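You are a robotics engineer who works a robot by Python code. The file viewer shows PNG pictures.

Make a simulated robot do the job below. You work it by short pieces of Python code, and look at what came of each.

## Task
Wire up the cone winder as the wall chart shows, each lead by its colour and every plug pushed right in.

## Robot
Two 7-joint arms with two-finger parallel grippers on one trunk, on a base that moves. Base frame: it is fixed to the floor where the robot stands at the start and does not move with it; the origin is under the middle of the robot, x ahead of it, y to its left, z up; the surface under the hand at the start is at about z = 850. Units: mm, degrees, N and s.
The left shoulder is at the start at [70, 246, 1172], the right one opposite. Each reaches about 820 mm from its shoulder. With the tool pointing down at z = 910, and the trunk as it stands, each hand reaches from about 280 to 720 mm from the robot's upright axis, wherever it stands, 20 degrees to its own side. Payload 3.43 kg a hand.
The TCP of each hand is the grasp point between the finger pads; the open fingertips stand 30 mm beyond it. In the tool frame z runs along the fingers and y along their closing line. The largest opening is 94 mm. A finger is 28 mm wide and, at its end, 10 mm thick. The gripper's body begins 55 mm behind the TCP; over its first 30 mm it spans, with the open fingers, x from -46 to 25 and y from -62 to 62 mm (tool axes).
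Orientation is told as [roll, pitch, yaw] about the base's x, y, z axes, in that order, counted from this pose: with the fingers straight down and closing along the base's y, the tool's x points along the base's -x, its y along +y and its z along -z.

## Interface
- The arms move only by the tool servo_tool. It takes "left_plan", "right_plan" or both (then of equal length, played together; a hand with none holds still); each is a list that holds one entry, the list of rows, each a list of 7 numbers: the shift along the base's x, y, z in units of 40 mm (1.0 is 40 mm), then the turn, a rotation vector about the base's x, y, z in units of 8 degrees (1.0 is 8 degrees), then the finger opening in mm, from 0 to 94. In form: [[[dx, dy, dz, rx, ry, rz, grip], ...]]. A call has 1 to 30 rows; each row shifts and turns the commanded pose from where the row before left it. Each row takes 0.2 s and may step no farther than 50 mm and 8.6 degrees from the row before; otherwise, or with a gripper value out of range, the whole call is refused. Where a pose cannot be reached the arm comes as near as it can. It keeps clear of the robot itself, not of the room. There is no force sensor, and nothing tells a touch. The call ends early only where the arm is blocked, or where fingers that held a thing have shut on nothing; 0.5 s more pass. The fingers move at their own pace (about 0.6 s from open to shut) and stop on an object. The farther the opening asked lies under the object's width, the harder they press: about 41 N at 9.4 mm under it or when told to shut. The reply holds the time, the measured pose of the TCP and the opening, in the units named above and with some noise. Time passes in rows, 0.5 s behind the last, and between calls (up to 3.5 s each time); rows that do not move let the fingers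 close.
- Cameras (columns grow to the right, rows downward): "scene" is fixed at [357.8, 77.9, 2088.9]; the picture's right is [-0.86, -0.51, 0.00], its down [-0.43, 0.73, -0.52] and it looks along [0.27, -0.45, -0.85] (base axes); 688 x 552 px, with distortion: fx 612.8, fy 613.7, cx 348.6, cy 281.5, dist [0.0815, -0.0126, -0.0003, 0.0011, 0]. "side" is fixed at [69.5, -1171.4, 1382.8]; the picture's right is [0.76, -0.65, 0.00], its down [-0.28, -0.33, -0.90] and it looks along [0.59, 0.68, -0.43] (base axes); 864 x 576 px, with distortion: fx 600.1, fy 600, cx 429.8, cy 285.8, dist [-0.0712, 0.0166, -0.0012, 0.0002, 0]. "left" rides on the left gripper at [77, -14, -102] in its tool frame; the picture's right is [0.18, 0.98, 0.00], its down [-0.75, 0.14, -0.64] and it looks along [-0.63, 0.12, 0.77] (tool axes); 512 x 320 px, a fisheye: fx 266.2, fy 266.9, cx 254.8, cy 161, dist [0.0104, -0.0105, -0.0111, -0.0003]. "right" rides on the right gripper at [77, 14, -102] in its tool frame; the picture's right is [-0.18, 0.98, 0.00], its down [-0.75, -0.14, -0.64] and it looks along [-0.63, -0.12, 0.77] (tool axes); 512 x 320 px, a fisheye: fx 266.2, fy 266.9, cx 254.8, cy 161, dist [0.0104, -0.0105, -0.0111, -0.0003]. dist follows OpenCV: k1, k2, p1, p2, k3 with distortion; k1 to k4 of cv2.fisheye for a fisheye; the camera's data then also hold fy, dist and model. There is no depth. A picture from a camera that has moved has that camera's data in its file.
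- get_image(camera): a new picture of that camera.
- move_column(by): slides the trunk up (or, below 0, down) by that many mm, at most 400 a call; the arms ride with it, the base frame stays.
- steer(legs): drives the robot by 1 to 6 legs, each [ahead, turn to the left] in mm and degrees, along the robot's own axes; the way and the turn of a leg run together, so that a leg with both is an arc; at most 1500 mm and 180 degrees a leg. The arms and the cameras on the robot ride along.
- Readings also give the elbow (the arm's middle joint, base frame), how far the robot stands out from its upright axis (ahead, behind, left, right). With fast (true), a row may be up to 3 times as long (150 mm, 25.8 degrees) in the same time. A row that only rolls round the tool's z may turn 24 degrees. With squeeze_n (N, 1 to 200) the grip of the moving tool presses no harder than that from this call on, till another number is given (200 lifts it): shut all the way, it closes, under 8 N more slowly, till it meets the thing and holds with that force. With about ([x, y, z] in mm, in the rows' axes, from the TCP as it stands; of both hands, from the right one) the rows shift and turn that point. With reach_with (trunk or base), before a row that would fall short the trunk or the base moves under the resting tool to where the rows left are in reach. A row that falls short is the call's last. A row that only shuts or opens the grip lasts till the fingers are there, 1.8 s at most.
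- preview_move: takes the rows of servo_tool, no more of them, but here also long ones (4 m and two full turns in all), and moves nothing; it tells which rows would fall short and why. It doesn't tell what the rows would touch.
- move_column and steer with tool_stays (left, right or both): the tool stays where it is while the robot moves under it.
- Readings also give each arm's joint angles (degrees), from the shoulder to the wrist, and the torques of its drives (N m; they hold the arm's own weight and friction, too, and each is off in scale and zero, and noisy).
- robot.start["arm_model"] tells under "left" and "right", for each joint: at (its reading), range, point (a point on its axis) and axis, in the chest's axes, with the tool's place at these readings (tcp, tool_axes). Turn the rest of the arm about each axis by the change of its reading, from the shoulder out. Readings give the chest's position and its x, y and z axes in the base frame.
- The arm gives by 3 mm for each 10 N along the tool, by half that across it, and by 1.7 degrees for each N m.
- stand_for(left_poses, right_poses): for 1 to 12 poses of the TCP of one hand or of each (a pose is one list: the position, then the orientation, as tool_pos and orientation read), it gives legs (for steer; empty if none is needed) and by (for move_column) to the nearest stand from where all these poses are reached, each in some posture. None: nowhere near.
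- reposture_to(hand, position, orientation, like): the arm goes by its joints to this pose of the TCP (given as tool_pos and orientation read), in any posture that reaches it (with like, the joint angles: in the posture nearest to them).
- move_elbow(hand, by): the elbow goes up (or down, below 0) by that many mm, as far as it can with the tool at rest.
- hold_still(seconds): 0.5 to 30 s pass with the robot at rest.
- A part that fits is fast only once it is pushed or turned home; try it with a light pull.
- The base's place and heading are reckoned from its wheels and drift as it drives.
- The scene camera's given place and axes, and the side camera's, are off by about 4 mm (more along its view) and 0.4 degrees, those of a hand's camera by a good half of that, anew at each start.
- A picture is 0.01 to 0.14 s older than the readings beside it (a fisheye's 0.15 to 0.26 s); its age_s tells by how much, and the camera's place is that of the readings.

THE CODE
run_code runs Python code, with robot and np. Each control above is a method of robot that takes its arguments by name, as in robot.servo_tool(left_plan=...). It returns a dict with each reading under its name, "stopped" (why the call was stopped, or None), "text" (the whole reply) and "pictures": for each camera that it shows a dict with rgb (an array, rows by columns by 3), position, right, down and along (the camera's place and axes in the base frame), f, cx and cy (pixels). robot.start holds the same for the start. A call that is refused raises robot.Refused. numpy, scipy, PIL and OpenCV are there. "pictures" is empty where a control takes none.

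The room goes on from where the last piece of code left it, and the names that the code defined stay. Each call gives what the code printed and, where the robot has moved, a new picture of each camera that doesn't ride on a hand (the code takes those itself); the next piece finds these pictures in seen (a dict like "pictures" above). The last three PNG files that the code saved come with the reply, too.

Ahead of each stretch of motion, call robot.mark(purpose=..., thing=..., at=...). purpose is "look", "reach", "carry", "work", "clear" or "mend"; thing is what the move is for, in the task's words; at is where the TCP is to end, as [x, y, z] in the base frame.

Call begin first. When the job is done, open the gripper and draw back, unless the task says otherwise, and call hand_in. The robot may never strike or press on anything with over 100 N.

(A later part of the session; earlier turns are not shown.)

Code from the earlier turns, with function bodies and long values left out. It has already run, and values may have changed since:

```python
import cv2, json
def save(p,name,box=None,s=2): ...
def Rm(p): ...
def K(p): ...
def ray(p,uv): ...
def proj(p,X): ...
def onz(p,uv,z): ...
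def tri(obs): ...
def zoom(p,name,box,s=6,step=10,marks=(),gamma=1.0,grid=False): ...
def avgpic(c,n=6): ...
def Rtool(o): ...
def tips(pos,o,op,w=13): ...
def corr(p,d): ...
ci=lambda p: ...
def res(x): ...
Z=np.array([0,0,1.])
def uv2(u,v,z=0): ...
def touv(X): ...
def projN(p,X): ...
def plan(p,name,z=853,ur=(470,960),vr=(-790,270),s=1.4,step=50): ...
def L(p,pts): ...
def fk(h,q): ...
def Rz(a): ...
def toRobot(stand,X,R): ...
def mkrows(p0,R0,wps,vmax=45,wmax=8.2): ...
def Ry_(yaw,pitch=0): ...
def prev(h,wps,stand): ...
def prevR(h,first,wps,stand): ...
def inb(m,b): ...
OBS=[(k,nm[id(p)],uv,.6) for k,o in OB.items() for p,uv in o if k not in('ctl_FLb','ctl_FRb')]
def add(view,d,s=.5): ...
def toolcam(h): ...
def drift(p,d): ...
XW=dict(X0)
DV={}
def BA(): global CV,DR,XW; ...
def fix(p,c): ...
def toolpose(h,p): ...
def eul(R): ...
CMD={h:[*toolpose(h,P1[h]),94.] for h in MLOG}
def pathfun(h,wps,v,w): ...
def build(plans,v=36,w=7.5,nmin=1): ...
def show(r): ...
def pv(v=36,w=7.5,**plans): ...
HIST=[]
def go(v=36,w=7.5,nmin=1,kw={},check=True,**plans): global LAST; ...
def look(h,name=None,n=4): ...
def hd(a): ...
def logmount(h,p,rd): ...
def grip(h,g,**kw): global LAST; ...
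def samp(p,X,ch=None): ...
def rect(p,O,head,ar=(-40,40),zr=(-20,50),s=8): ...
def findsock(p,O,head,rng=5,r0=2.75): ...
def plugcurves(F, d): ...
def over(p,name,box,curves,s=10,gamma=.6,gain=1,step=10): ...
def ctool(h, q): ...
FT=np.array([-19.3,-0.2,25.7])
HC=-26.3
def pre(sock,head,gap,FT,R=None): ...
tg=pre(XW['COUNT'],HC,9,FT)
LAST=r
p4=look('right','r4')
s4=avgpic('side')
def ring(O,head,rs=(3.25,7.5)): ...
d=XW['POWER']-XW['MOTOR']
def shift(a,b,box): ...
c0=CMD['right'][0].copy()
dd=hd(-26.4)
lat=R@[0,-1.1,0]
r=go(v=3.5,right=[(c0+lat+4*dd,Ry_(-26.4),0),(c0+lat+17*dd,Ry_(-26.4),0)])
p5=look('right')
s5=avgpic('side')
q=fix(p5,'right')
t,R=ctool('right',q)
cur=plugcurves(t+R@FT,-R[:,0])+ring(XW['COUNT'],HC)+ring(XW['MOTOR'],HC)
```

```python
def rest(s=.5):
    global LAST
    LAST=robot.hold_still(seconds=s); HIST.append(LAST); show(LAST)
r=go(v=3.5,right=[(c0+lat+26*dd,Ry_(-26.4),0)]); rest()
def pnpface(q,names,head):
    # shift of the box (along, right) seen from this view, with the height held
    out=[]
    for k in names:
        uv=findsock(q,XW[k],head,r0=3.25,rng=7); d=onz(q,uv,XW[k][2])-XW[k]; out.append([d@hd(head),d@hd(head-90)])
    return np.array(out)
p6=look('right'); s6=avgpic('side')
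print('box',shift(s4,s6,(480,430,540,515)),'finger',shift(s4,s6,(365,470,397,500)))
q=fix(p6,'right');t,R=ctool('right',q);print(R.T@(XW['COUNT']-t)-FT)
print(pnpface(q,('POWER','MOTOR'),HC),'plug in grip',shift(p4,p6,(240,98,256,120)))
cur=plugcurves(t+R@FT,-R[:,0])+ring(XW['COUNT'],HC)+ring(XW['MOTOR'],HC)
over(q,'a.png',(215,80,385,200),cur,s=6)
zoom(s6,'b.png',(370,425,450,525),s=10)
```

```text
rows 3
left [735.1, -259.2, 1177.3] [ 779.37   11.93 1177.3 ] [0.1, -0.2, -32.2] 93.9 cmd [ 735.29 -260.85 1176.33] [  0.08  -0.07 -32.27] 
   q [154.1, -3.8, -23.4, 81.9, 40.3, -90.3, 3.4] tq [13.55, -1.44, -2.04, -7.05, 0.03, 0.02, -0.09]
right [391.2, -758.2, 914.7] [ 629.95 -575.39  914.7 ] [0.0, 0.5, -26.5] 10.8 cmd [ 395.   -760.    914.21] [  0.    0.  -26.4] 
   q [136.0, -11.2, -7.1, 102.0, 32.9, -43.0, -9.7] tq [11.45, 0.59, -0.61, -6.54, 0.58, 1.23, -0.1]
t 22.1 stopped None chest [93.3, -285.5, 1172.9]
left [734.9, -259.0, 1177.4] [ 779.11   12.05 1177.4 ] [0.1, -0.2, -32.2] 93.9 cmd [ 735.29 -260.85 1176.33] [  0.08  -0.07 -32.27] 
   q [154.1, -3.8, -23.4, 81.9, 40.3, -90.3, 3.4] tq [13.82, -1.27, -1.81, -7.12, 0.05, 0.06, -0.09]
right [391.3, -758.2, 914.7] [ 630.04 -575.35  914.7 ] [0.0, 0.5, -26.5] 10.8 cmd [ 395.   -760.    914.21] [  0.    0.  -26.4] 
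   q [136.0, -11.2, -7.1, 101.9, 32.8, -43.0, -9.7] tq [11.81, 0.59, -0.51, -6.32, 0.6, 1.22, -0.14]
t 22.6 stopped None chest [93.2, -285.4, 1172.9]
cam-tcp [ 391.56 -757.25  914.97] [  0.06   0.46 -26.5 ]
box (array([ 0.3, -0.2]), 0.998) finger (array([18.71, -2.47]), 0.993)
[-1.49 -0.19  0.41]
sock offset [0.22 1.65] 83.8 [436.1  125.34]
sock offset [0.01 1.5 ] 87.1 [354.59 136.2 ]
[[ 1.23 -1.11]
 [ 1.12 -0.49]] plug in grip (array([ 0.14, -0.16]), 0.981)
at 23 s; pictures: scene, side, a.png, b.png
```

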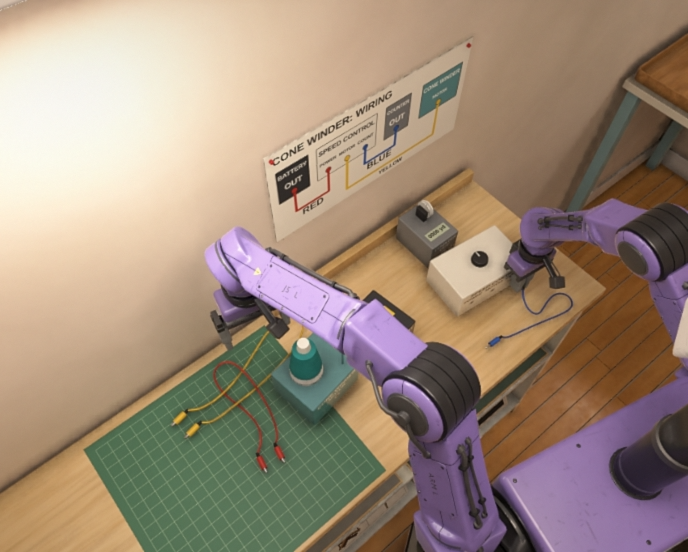

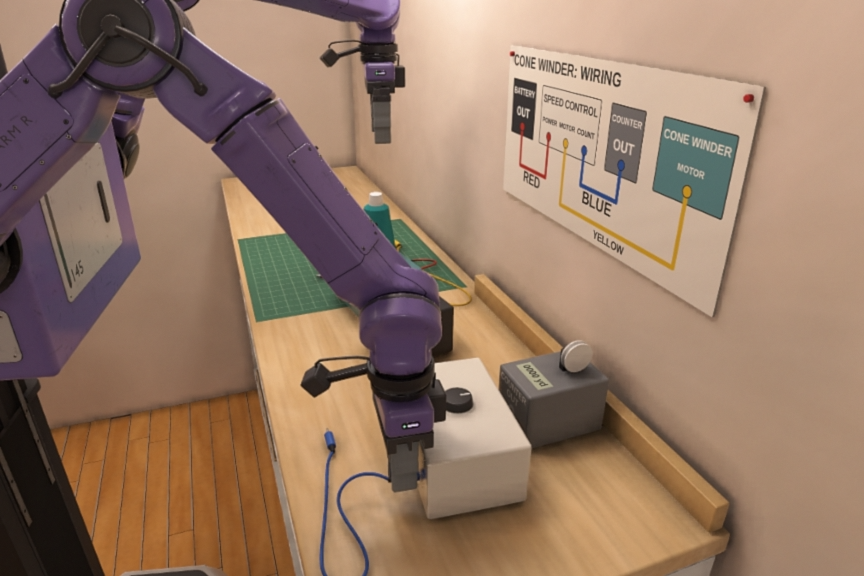

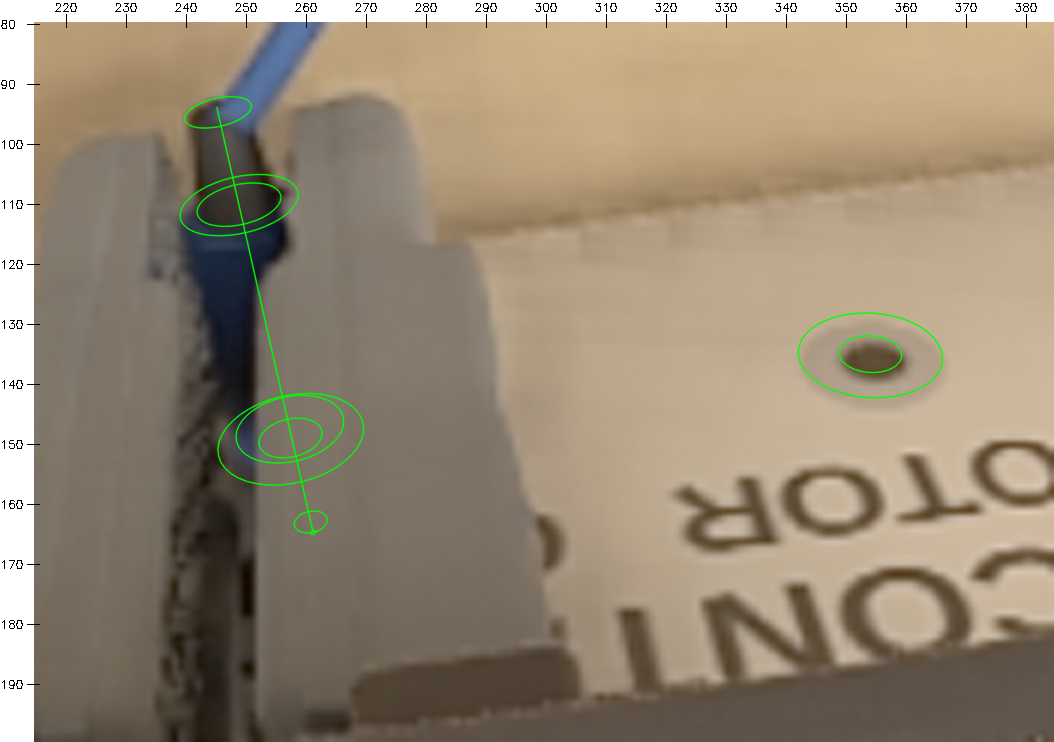

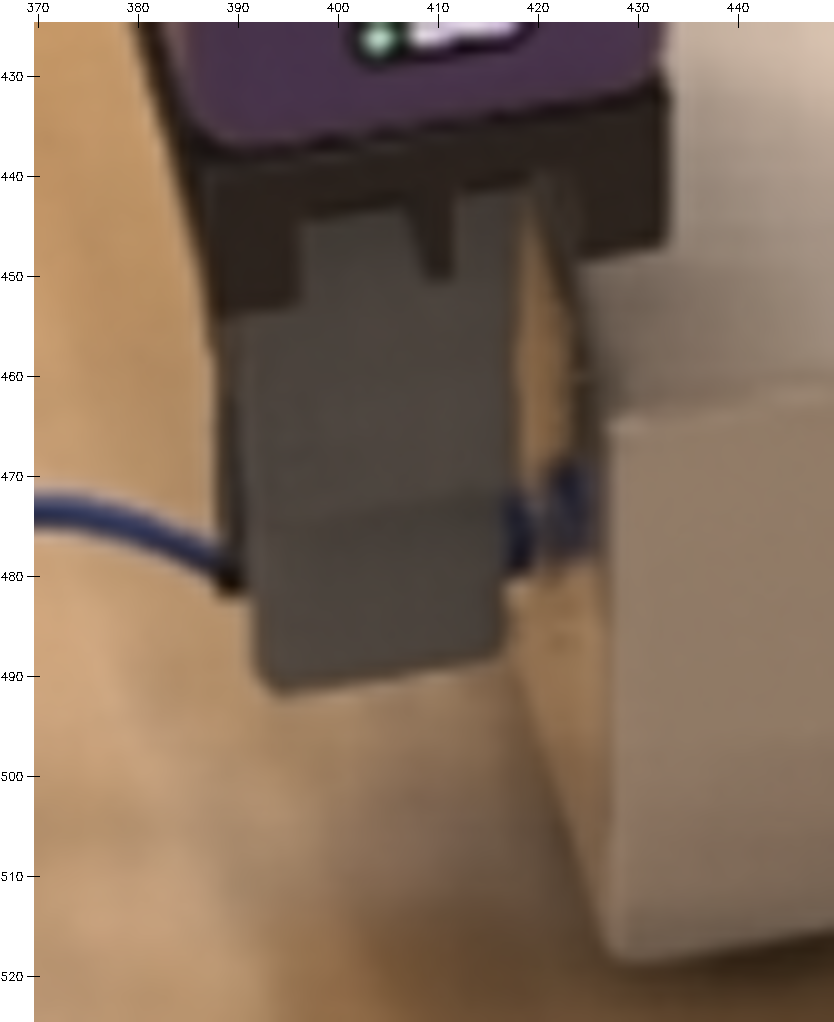

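```python
def force(h,r,r0):
    # force that the hand puts on the thing (base axes), from the torque change; crude weight model
    def gj(r):
        t,R,P,A=fk(h,r[h+'_joint angles']); X=t+R@[0,0,25]
        J=np.cross(A,X-P)/1000
        ms=[(2,(P[2]+P[3])/2,1.0),(4,(P[4]+P[5])/2,1.1),(6,P[6],1.45)]
        g=sum(m*9.81*np.cross(A,c-P)[:,2]/1000*(np.arange(7)<=i) for i,c,m in ms)
        return J,np.array(r[h+'_joint torques'])-g
    J,a=gj(r);_,b=gj(r0); w=1/np.array([.5,.5,.35,.3,.1,.1,.08])
    F=np.linalg.lstsq(J*w[:,None],(a-b)*w,rcond=None)[0]
    return touv(np.array(r['chest axes']).T@F)
free=[x for x in HIST if abs(x['clock']-19.0)<.06][0]
print('F before',force('right',LAST,free))
r=go(v=2.5,right=[(c0+lat+30.5*dd,Ry_(-26.4),0)]); rest()
print('F',force('right',r,free),force('right',LAST,free))
p7=look('right'); s7=avgpic('side')
print('box',shift(s4,s7,(480,430,540,515)),shift(s4,s7,(421,495,450,525)),'finger',shift(s4,s7,(365,470,397,500)))
q=fix(p7,'right');t,R=ctool('right',q);print(R.T@(XW['COUNT']-t)-FT)
print(pnpface(q,('POWER','MOTOR'),HC),'plug in grip',shift(p4,p7,(240,98,256,120)))
zoom(q,'a.png',(215,80,385,200),s=6,gamma=.6)
zoom(s7,'b.png',(370,425,450,525),s=10)
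```

```text
F before [ 6.79  0.88 -2.44]
rows 2
left [733.4, -260.7, 1177.1] [ 778.29    9.93 1177.1 ] [0.1, -0.2, -32.2] 93.9 cmd [ 735.29 -260.85 1176.33] [  0.08  -0.07 -32.27] 
   q [154.1, -3.8, -23.4, 81.9, 40.3, -90.3, 3.4] tq [13.94, -1.44, -1.85, -7.18, 0.03, 0.01, -0.11]
right [395.0, -760.1, 913.5] [ 634.17 -575.85  913.5 ] [-0.2, 0.6, -26.4] 10.8 cmd [ 399.03 -762.    914.21] [  0.    0.  -26.4] 
   q [135.4, -11.2, -7.2, 100.8, 32.8, -43.7, -9.2] tq [12.66, -0.05, -0.13, -7.08, 0.78, 1.3, -0.08]
t 23.3 stopped None chest [92.8, -285.6, 1172.8]
left [733.4, -260.8, 1177.1] [ 778.33    9.84 1177.1 ] [0.1, -0.2, -32.2] 93.9 cmd [ 735.29 -260.85 1176.33] [  0.08  -0.07 -32.27] 
   q [154.1, -3.8, -23.4, 81.9, 40.3, -90.3, 3.4] tq [13.66, -1.3, -2.04, -7.0, 0.05, 0.0, -0.09]
right [395.1, -760.1, 913.5] [ 634.27 -575.82  913.5 ] [-0.2, 0.6, -26.4] 10.8 cmd [ 399.03 -762.    914.21] [  0.    0.  -26.4] 
   q [135.4, -11.3, -7.2, 100.7, 32.8, -43.8, -9.1] tq [12.27, 0.05, 0.0, -7.12, 0.81, 1.5, -0.09]
t 23.8 stopped None chest [92.8, -285.6, 1172.8]
F [ 7.6   1.97 -0.86] [ 8.57  1.79 -2.62]
cam-tcp [ 396.04 -759.32  914.03] [ -0.04   0.59 -26.41]
box (array([ 2.04, -0.79]), 0.998) (array([3.57, 0.01]), 0.965) finger (array([22.38, -2.75]), 0.991)
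[ 3.39 -0.32 -0.53]
sock offset [1.86 2.67] 83.6 [436.98 121.38]
sock offset [1.03 3.43] 88.6 [354.56 132.69]
[[ 1.91 -0.28]
 [ 2.47 -0.13]] plug in grip (array([ 0.12, -0.16]), 0.975)
at 24 s; pictures: scene, side, a.png, b.png
```

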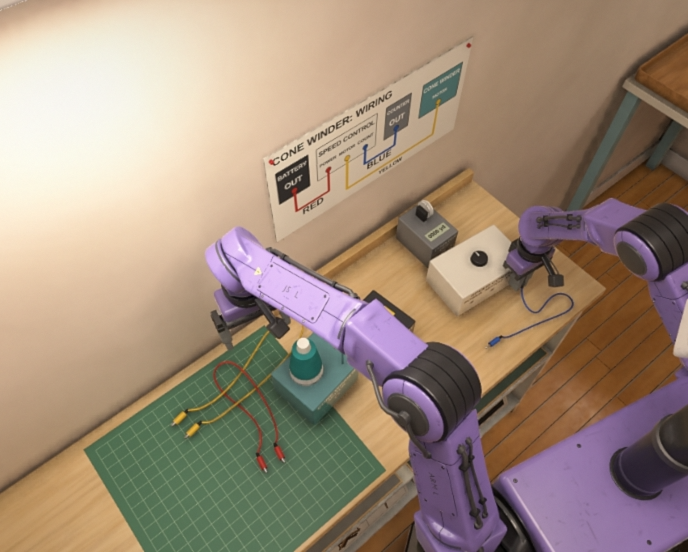

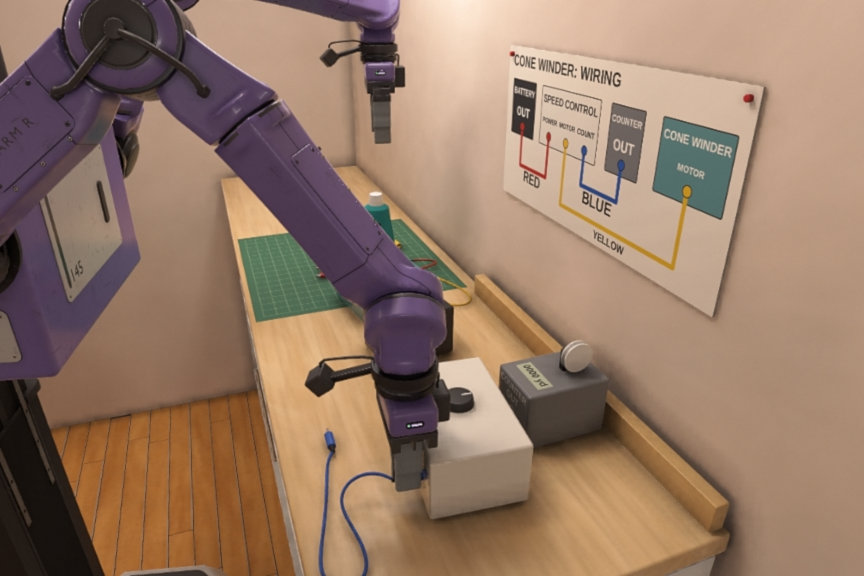

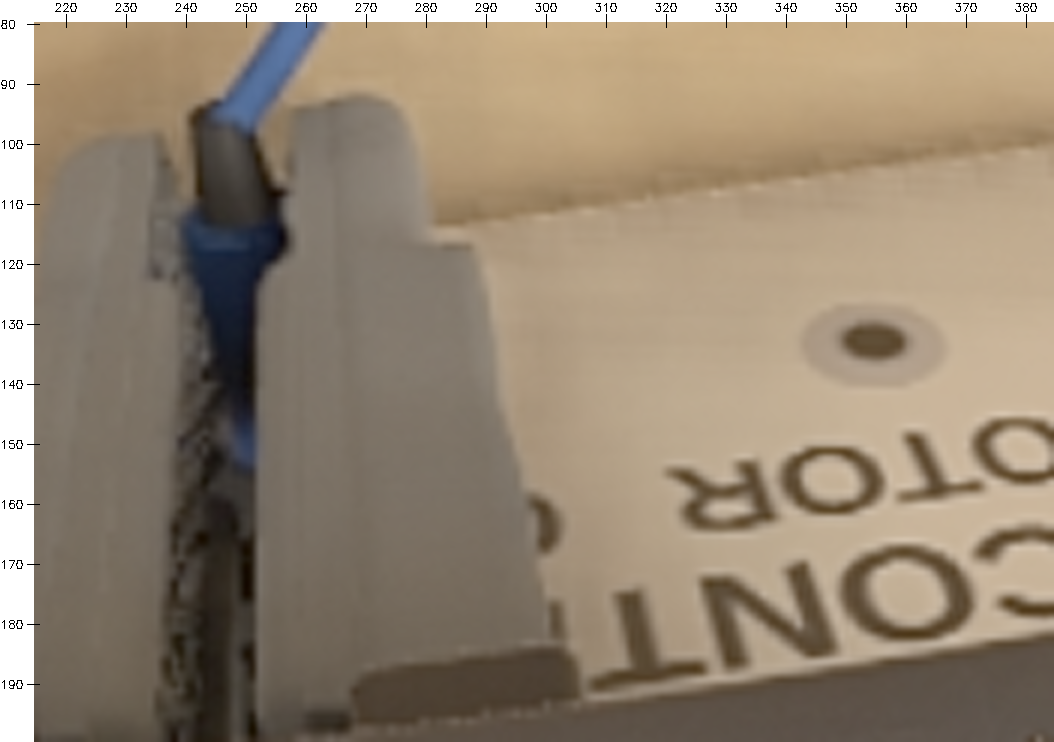

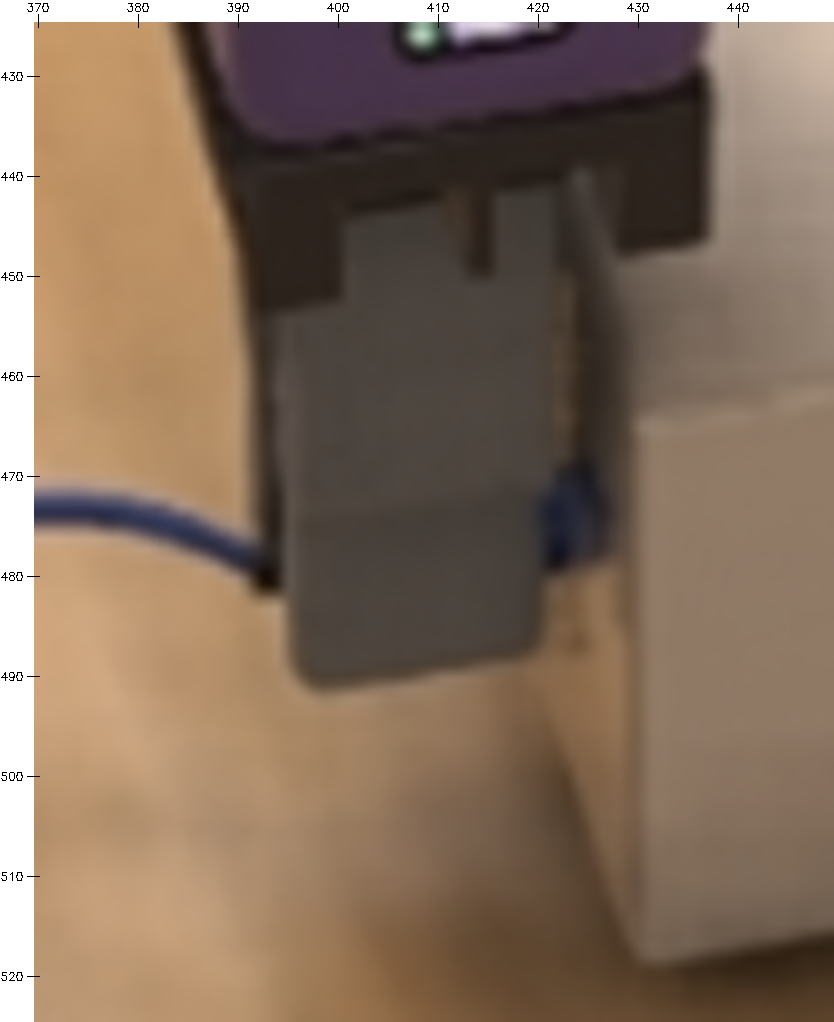

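```python
robot.mark(purpose='work',thing='light pull on the blue plug in COUNT',at=list(c0+lat+24.5*dd))
r=go(v=2.5,right=[(c0+lat+24.5*dd,Ry_(-26.4),0)]); rest()
print('F',force('right',r,free),force('right',LAST,free))
p8=look('right'); s8=avgpic('side')
print('box',shift(s7,s8,(480,430,540,515)),'finger',shift(s7,s8,(388,468,420,497)))
q=fix(p8,'right');t,R=ctool('right',q);print(R.T@(XW['COUNT']-t)-FT)
print(pnpface(q,('POWER','MOTOR'),HC),'plug in grip',shift(p4,p8,(240,98,256,120)),'face in hand view',shift(p7,p8,(320,120,385,180)))
zoom(s8,'b.png',(370,425,450,525),s=10)
```

```text
rows 3
left [735.9, -260.9, 1176.5] [ 780.71   10.61 1176.5 ] [0.1, -0.1, -32.1] 93.9 cmd [ 735.29 -260.85 1176.33] [  0.08  -0.07 -32.27] 
   q [154.1, -3.8, -23.4, 81.9, 40.3, -90.3, 3.4] tq [13.79, -1.1, -2.04, -7.32, 0.02, 0.02, -0.11]
right [394.9, -760.0, 913.2] [ 634.04 -575.79  913.2 ] [-0.2, 0.0, -26.4] 10.8 cmd [ 393.66 -759.33  914.21] [  0.    0.  -26.4] 
   q [136.0, -11.2, -7.0, 101.9, 32.7, -42.4, -9.8] tq [10.49, 1.06, 0.21, -3.58, 0.41, -0.42, -0.23]
t 24.8 stopped None chest [95.5, -286.8, 1172.3]
left [735.9, -261.1, 1176.4] [ 780.78   10.43 1176.4 ] [0.1, -0.1, -32.1] 93.9 cmd [ 735.29 -260.85 1176.33] [  0.08  -0.07 -32.27] 
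   q [154.1, -3.8, -23.4, 81.9, 40.3, -90.3, 3.4] tq [13.94, -1.31, -1.92, -7.09, -0.02, 0.06, -0.07]
right [394.9, -760.0, 913.2] [ 634.04 -575.79  913.2 ] [-0.2, 0.0, -26.4] 10.8 cmd [ 393.66 -759.33  914.21] [  0.    0.  -26.4] 
   q [136.1, -11.2, -7.0, 101.9, 32.7, -42.3, -9.8] tq [10.12, 1.21, -0.07, -3.49, 0.36, -0.63, -0.18]
t 25.3 stopped None chest [95.5, -286.8, 1172.3]
F [-1.23  3.55  1.09] [-2.19  3.41  1.62]
cam-tcp [ 395.66 -760.24  914.34] [ -0.15  -0.08 -26.61]
box (array([-0.01,  0.02]), 1.0) finger (array([-0.11,  0.16]), 0.999)
[ 3.76  0.77 -0.03]
sock offset [3.62 3.89] 83.4 [437.1 121.3]
sock offset [2.34 4.58] 84.7 [354.6  132.72]
[[2.86 0.49]
 [3.39 0.81]] plug in grip (array([ 0.1 , -0.18]), 0.98) face in hand view (array([-0.05,  0.42]), 0.986)
at 25 s; pictures: scene, side, b.png
```

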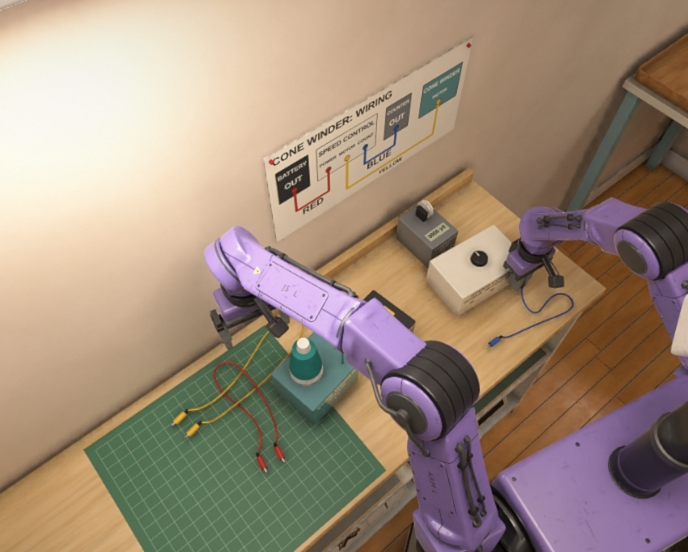

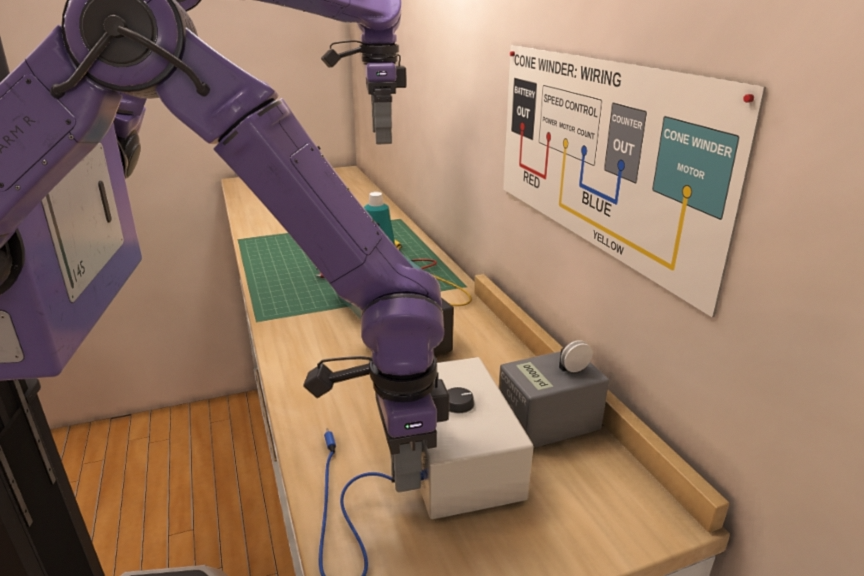

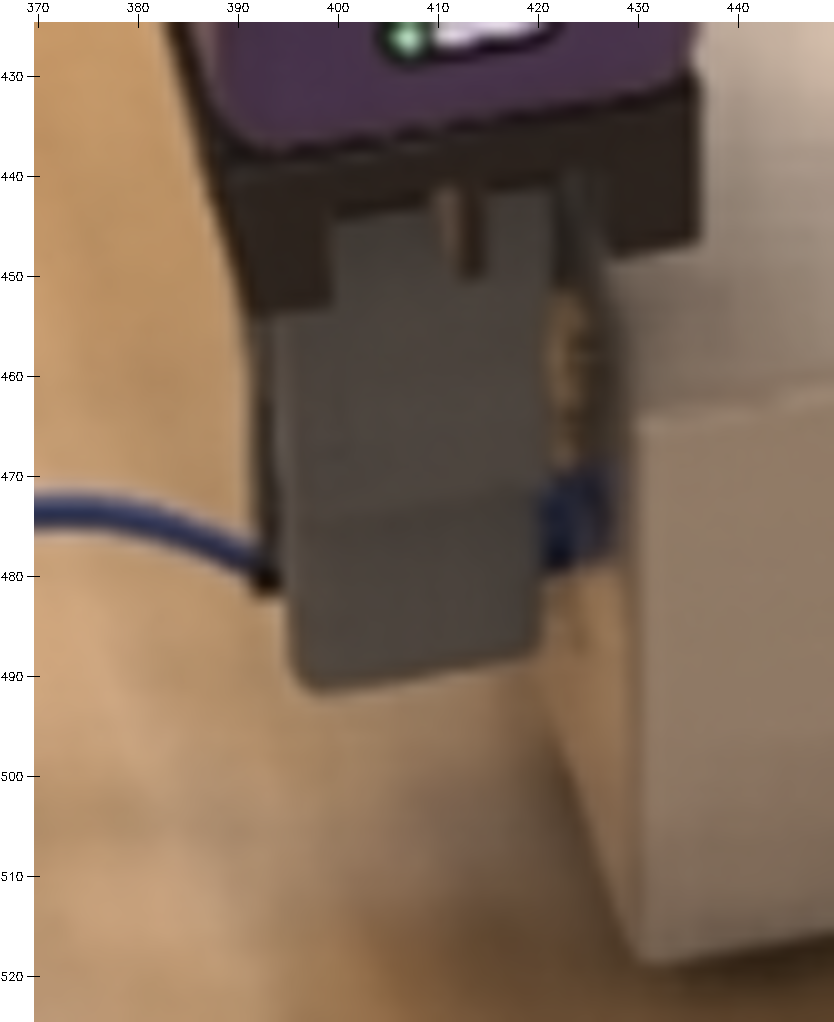

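```python
for k in ['cnt_FL','cnt_FR','ctl_BL','ctl_BR','ctl_FL','ctl_FR']: print(k,touv(XW[k]))
CTL0=np.mean([XW[k] for k in ['ctl_BL','ctl_BR','ctl_FL','ctl_FR']],0); XW0={k:v.copy() for k,v in XW.items()}
cc=touv((XW['cnt_FL']+XW['cnt_FR'])/2); d=XW['cnt_FL']-XW['cnt_FR']; HN=np.degrees(np.arctan2(d[1],d[0]))-90; print(cc,HN,touv(CTL0))
c=CMD['right'][0].copy(); up=c-6*dd+[0,0,60]
robot.mark(purpose='clear',thing='blue plug in COUNT',at=list(up))
grip('right',34)
hov=uv2(806,cc[1],985)
robot.mark(purpose='reach',thing='back of the speed control, which blocks the counter socket',at=list(uv2(806,cc[1],920)))
r=go(right=[(up,Ry_(-26.4),50),(uv2(680,-555,1003),Ry_(-24),80),(uv2(770,-517,1000),Ry_(-21),94),(hov,Ry_(HN),94)])
rest()
p9=look('right','r9'); save(p9,'r.png'); s9=avgpic('side')
zoom(s9,'b.png',(360,425,450,525),s=10)
zoom(s9,'c.png',(450,280,620,450),s=6)
```

```text
cnt_FL [ 805.05 -463.21  933.3 ]
cnt_FR [ 806.18 -544.74  933.63]
ctl_BL [ 785.49 -436.78  934.16]
ctl_BR [ 765.35 -623.43  934.59]
ctl_FL [ 668.42 -424.04  934.52]
ctl_FR [ 647.24 -610.31  934.48]
[ 805.61 -503.98  933.47] -19.504345253792124 [ 716.63 -523.64  934.44]
left [735.8, -260.6, 1176.4] [ 780.51   10.86 1176.4 ] [0.1, -0.1, -32.2] 93.9 cmd [ 735.29 -260.85 1176.33] [  0.08  -0.07 -32.27] 
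   q [154.1, -3.8, -23.4, 81.9, 40.3, -90.3, 3.4] tq [13.88, -1.54, -2.03, -7.04, 0.0, 0.0, -0.1]
right [392.4, -759.0, 914.0] [ 631.35 -575.72  914.  ] [-0.2, 0.0, -26.4] 34.3 cmd [ 393.66 -759.33  914.21] [  0.    0.  -26.4] 
   q [136.1, -11.3, -6.8, 102.1, 32.8, -42.2, -9.8] tq [10.62, 1.66, -1.57, -4.05, 0.12, -0.14, -0.07]
t 26.1 stopped None chest [95.4, -286.3, 1172.3]
rows 8
left [734.4, -260.5, 1175.1] [ 779.16   10.47 1175.1 ] [0.1, -0.1, -32.2] 93.9 cmd [ 735.29 -260.85 1176.33] [  0.08  -0.07 -32.27] 
   q [154.1, -3.8, -23.4, 81.8, 40.3, -90.3, 3.4] tq [13.71, -0.64, -1.66, -7.03, -0.01, 0.02, -0.06]
right [580.1, -751.1, 985.8] [ 804.65 -503.19  985.8 ] [0.0, -0.1, -19.9] 91.4 cmd [ 581.09 -752.3   985.  ] [  0.    0.  -19.5] 
   q [115.0, -13.1, -3.0, 45.3, 32.3, -82.3, 18.8] tq [13.88, 1.38, -0.92, -5.5, 0.08, -0.07, -0.1]
t 28.4 stopped None chest [95.1, -286.6, 1172.0]
left [734.6, -260.7, 1174.9] [ 779.42   10.35 1174.9 ] [0.1, -0.1, -32.2] 93.9 cmd [ 735.29 -260.85 1176.33] [  0.08  -0.07 -32.27] 
   q [154.1, -3.8, -23.4, 81.8, 40.3, -90.4, 3.5] tq [14.0, -1.35, -1.69, -6.88, 0.01, 0.04, -0.13]
right [580.2, -751.2, 985.3] [ 804.78 -503.25  985.3 ] [0.0, -0.1, -19.9] 91.4 cmd [ 581.09 -752.3   985.  ] [  0.    0.  -19.5] 
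   q [115.1, -13.1, -3.0, 45.5, 32.3, -82.1, 18.7] tq [14.22, 1.67, -0.76, -5.56, 0.15, -0.06, -0.09]
t 28.9 stopped None chest [95.2, -286.8, 1172.0]
cam-tcp [ 581.21 -752.09  985.25] [ -0.06  -0.1  -19.86]
at 29 s; pictures: scene, side, r.png, b.png, c.png
```

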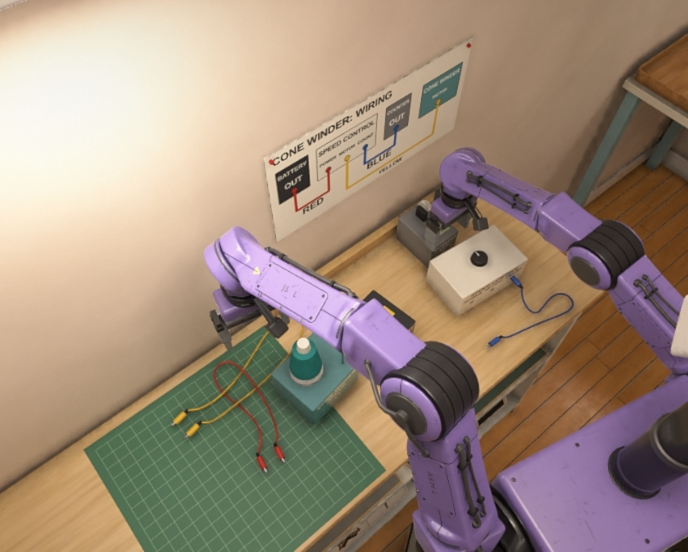

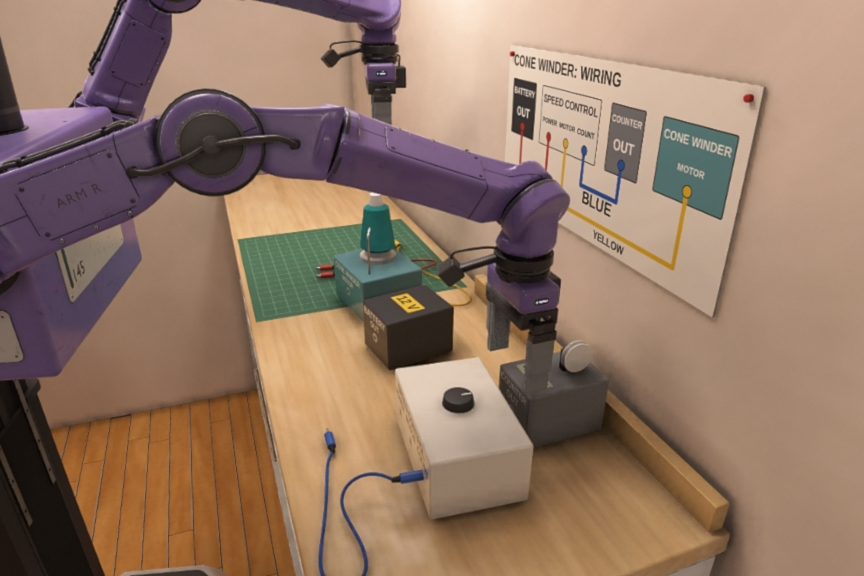

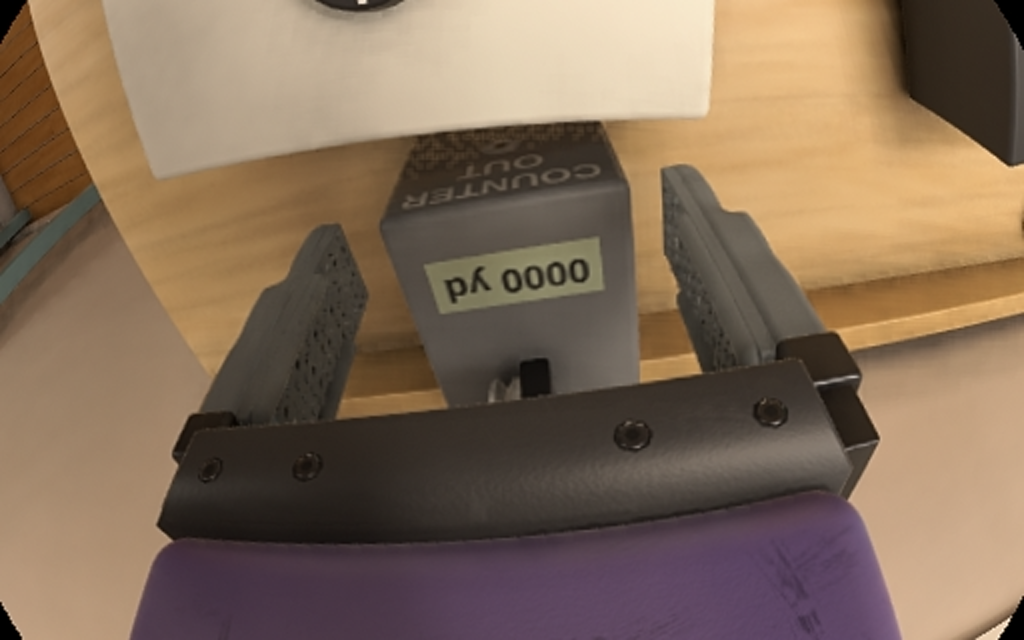

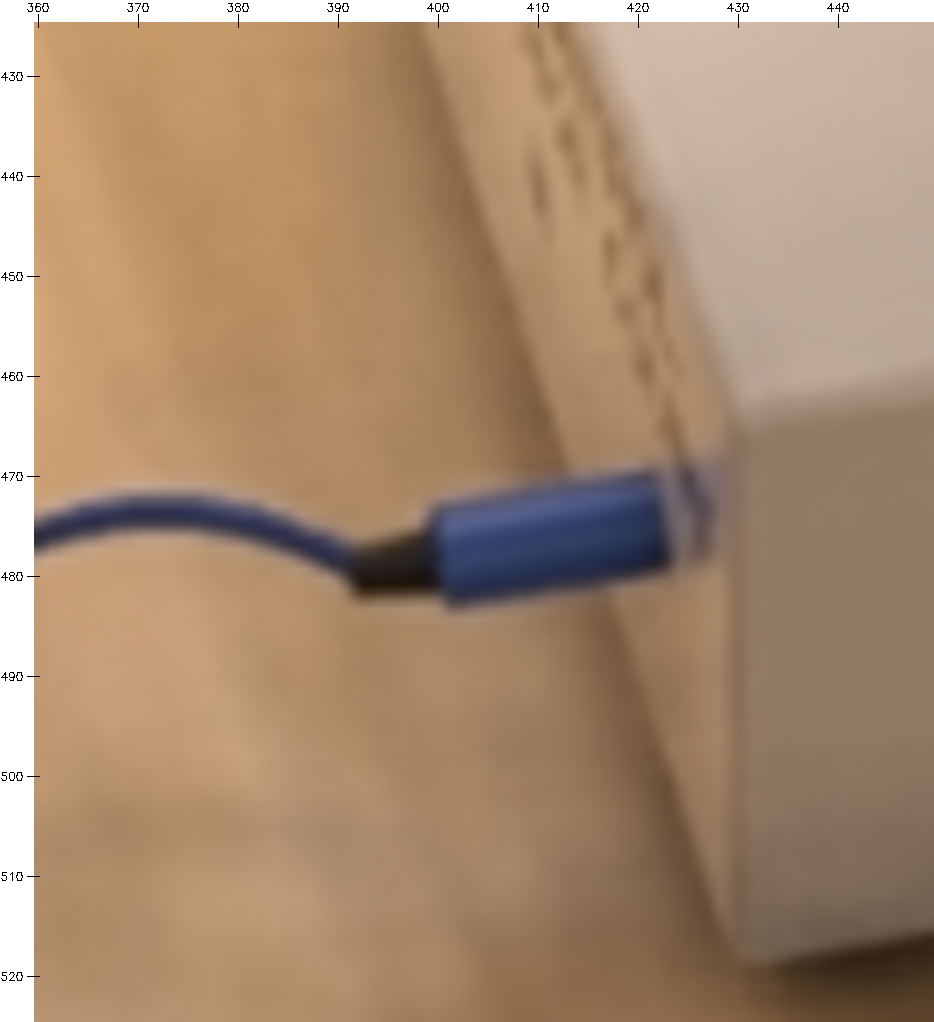

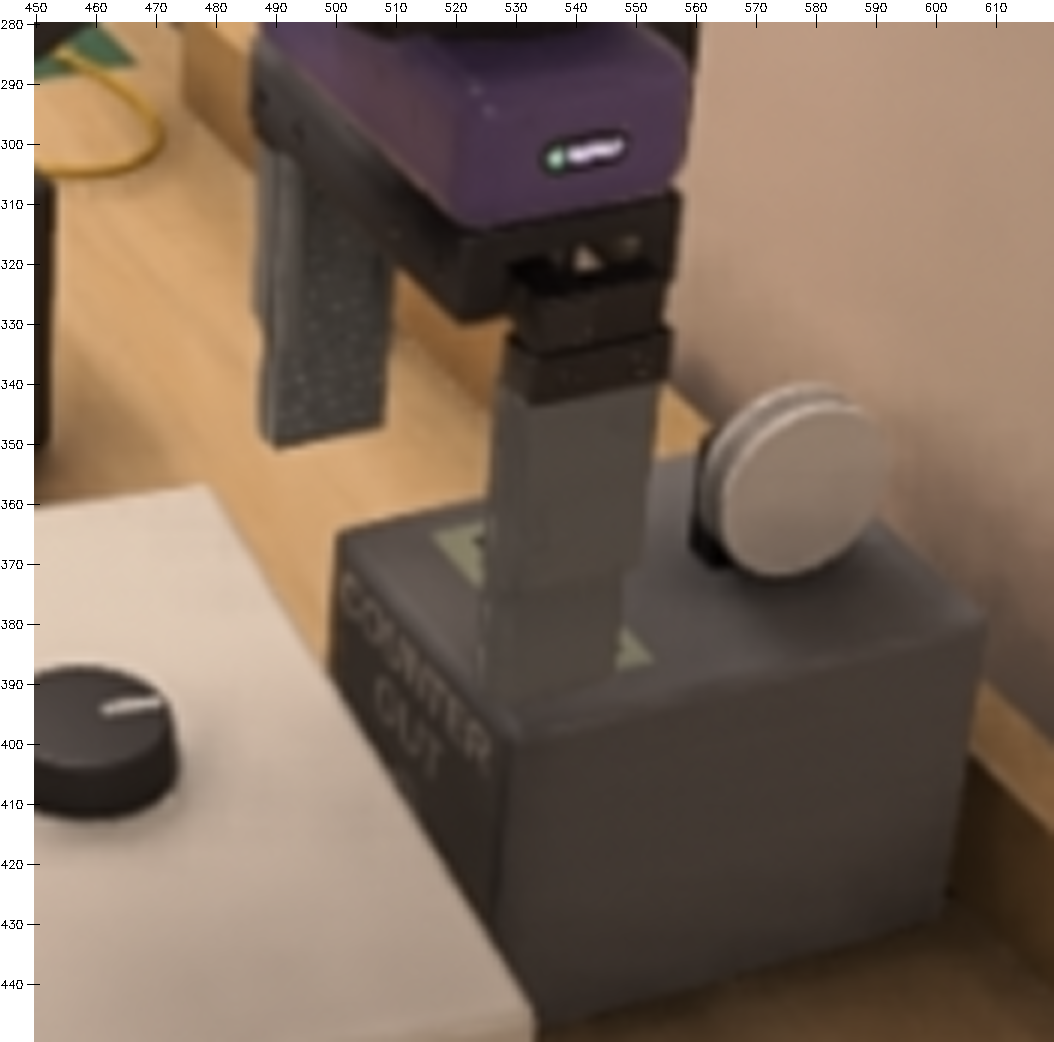

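```python
q=fix(p9,'right');t,R=ctool('right',q)
plan(q,'a.png',z=934,ur=(740,930),vr=(-640,-410),s=5,step=10)
zoom(q,'b.png',(180,50,330,170),s=8,gamma=.7,grid=True)
print(touv(t),[touv(x) for x in tips(t,eul(R),91.4,14)])
```

```text
[ 806.03 -503.73  985.25] [array([ 820.44, -549.35,  955.33]), array([ 820.52, -559.35,  955.34]), array([ 792.44, -549.57,  955.28]), array([ 792.52, -559.57,  955.29]), array([ 819.73, -457.96,  955.23]), array([ 819.65, -447.96,  955.22]), array([ 791.73, -458.17,  955.18]), array([ 791.66, -448.17,  955.17])]
at 29 s; pictures: a.png, b.png
```

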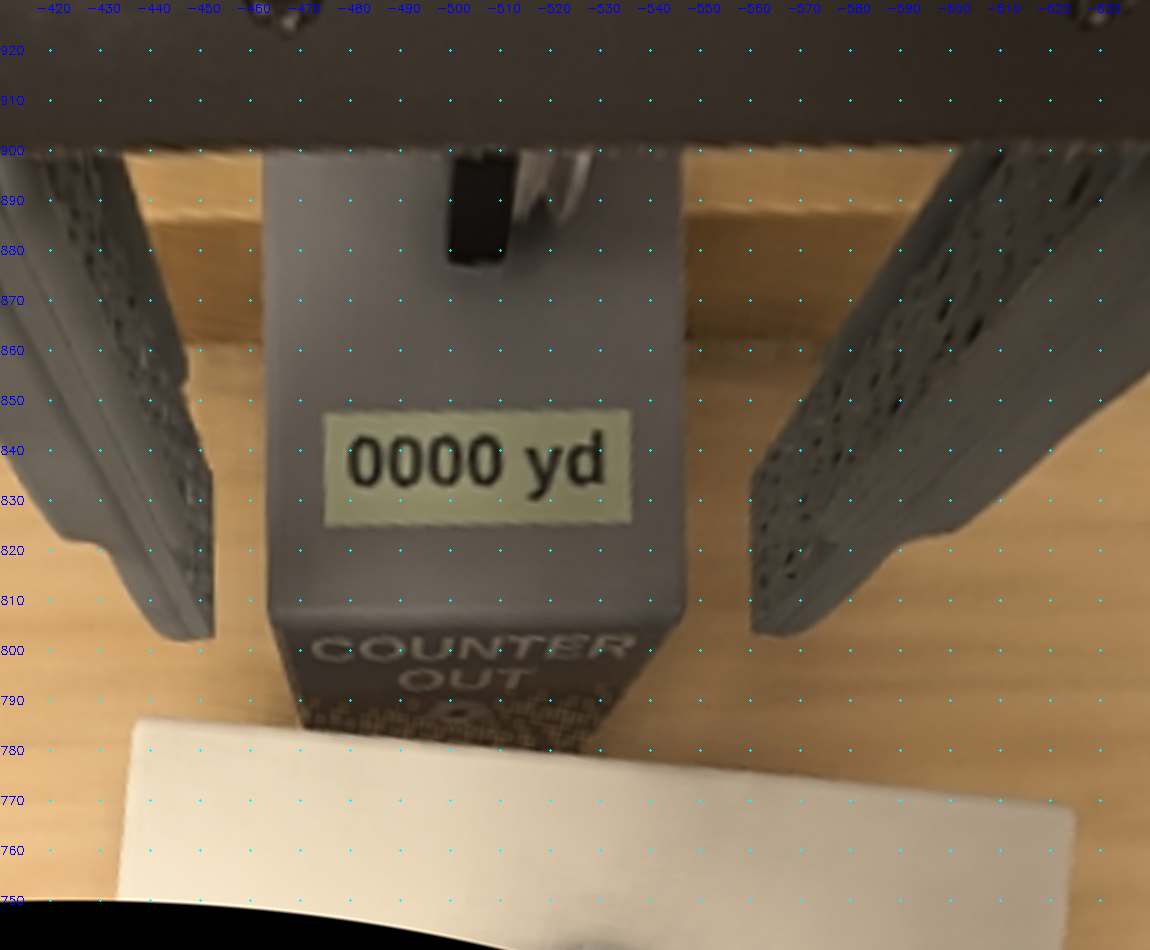

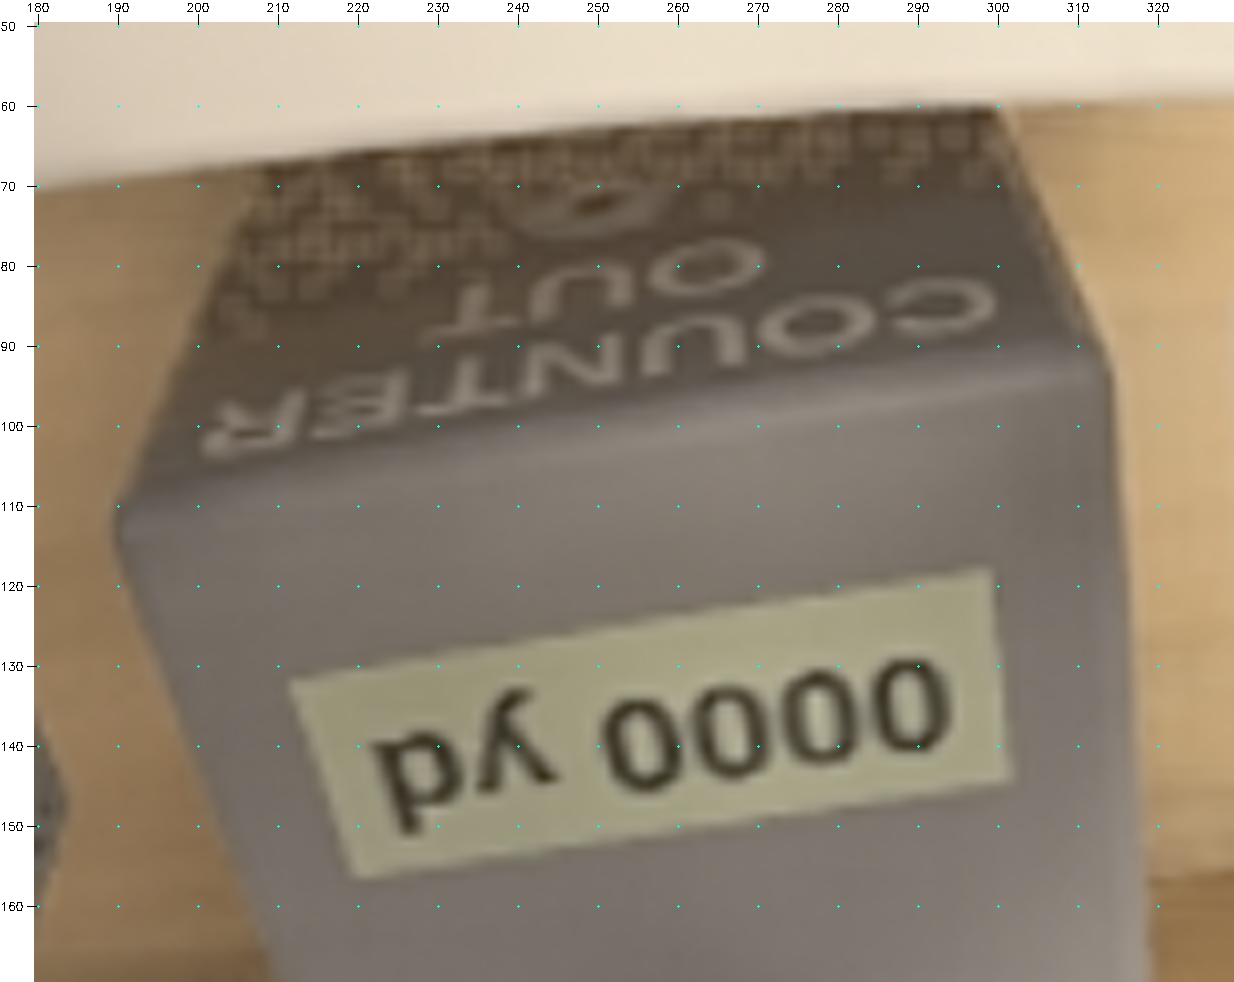

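```python
r=go(v=22,right=[(uv2(806,-505.5,968),Ry_(HN),94),(uv2(806,-505.5,920),Ry_(HN),94)]); free=r
robot.mark(purpose='work',thing='draw the speed control forward, off the counter socket',at=list(uv2(745,-504,920)))
r=go(v=7,right=[(uv2(745,-504,920),Ry_(HN),94)]); print(force('right',r,free))
rest()
p10=look('right','r10'); save(p10,'r.png')
plan(fix(avgpic('scene'),'scene'),'a.png',z=934.5,ur=(520,930),vr=(-700,-380),s=2.5,step=20)
plan(fix(avgpic('side'),'side'),'b.png',z=934.5,ur=(520,930),vr=(-700,-380),s=2.5,step=20)
```

```text
rows 3
left [734.5, -260.6, 1175.0] [ 779.29   10.41 1175.  ] [0.1, -0.1, -32.2] 93.9 cmd [ 735.29 -260.85 1176.33] [  0.08  -0.07 -32.27] 
   q [154.1, -3.8, -23.4, 81.8, 40.3, -90.4, 3.5] tq [13.7, -1.26, -2.11, -7.28, 0.03, -0.01, -0.09]
right [581.5, -753.0, 919.8] [ 806.62 -504.49  919.8 ] [0.0, -0.1, -19.9] 91.4 cmd [ 580.56 -753.73  920.  ] [  0.    0.  -19.5] 
   q [107.2, -13.1, -4.1, 42.7, 30.0, -75.9, 16.5] tq [14.61, 0.89, -0.73, -5.4, 0.09, -0.06, -0.1]
t 30.1 stopped None chest [95.2, -286.7, 1172.0]
rows 9
left [736.9, -260.8, 1175.1] [ 781.61   11.06 1175.1 ] [0.1, 0.0, -32.2] 93.9 cmd [ 735.29 -260.85 1176.33] [  0.08  -0.07 -32.27] 
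   q [154.1, -3.8, -23.4, 81.8, 40.3, -90.3, 3.4] tq [14.1, -1.73, -1.92, -6.96, 0.04, 0.04, -0.06]
right [527.2, -731.4, 919.6] [ 748.2  -503.07  919.6 ] [-0.2, 0.1, -19.2] 94.2 cmd [ 523.87 -731.16  920.  ] [  0.    0.  -19.5] 
   q [122.2, -11.7, 2.4, 70.6, 21.1, -59.6, 10.9] tq [11.52, 2.7, -0.38, -3.03, 0.27, -1.37, 0.4]
t 32.5 stopped None chest [95.7, -285.9, 1172.6]
[-6.88  0.7   2.15]
left [736.9, -260.8, 1175.2] [ 781.61   11.06 1175.2 ] [0.1, 0.0, -32.2] 93.9 cmd [ 735.29 -260.85 1176.33] [  0.08  -0.07 -32.27] 
   q [154.1, -3.8, -23.4, 81.8, 40.3, -90.3, 3.4] tq [13.62, -1.7, -1.96, -7.18, 0.0, 0.02, -0.11]
right [527.2, -731.4, 919.6] [ 748.2  -503.07  919.6 ] [-0.2, 0.1, -19.2] 94.2 cmd [ 523.87 -731.16  920.  ] [  0.    0.  -19.5] 
   q [122.2, -11.6, 2.4, 70.6, 21.1, -59.6, 10.9] tq [11.22, 2.35, -0.48, -2.8, 0.28, -1.33, 0.26]
t 33.0 stopped None chest [95.7, -285.9, 1172.6]
cam-tcp [ 527.78 -730.11  920.24] [ -0.18   0.   -19.25]
at 33 s; pictures: scene, side, r.png, a.png, b.png
```

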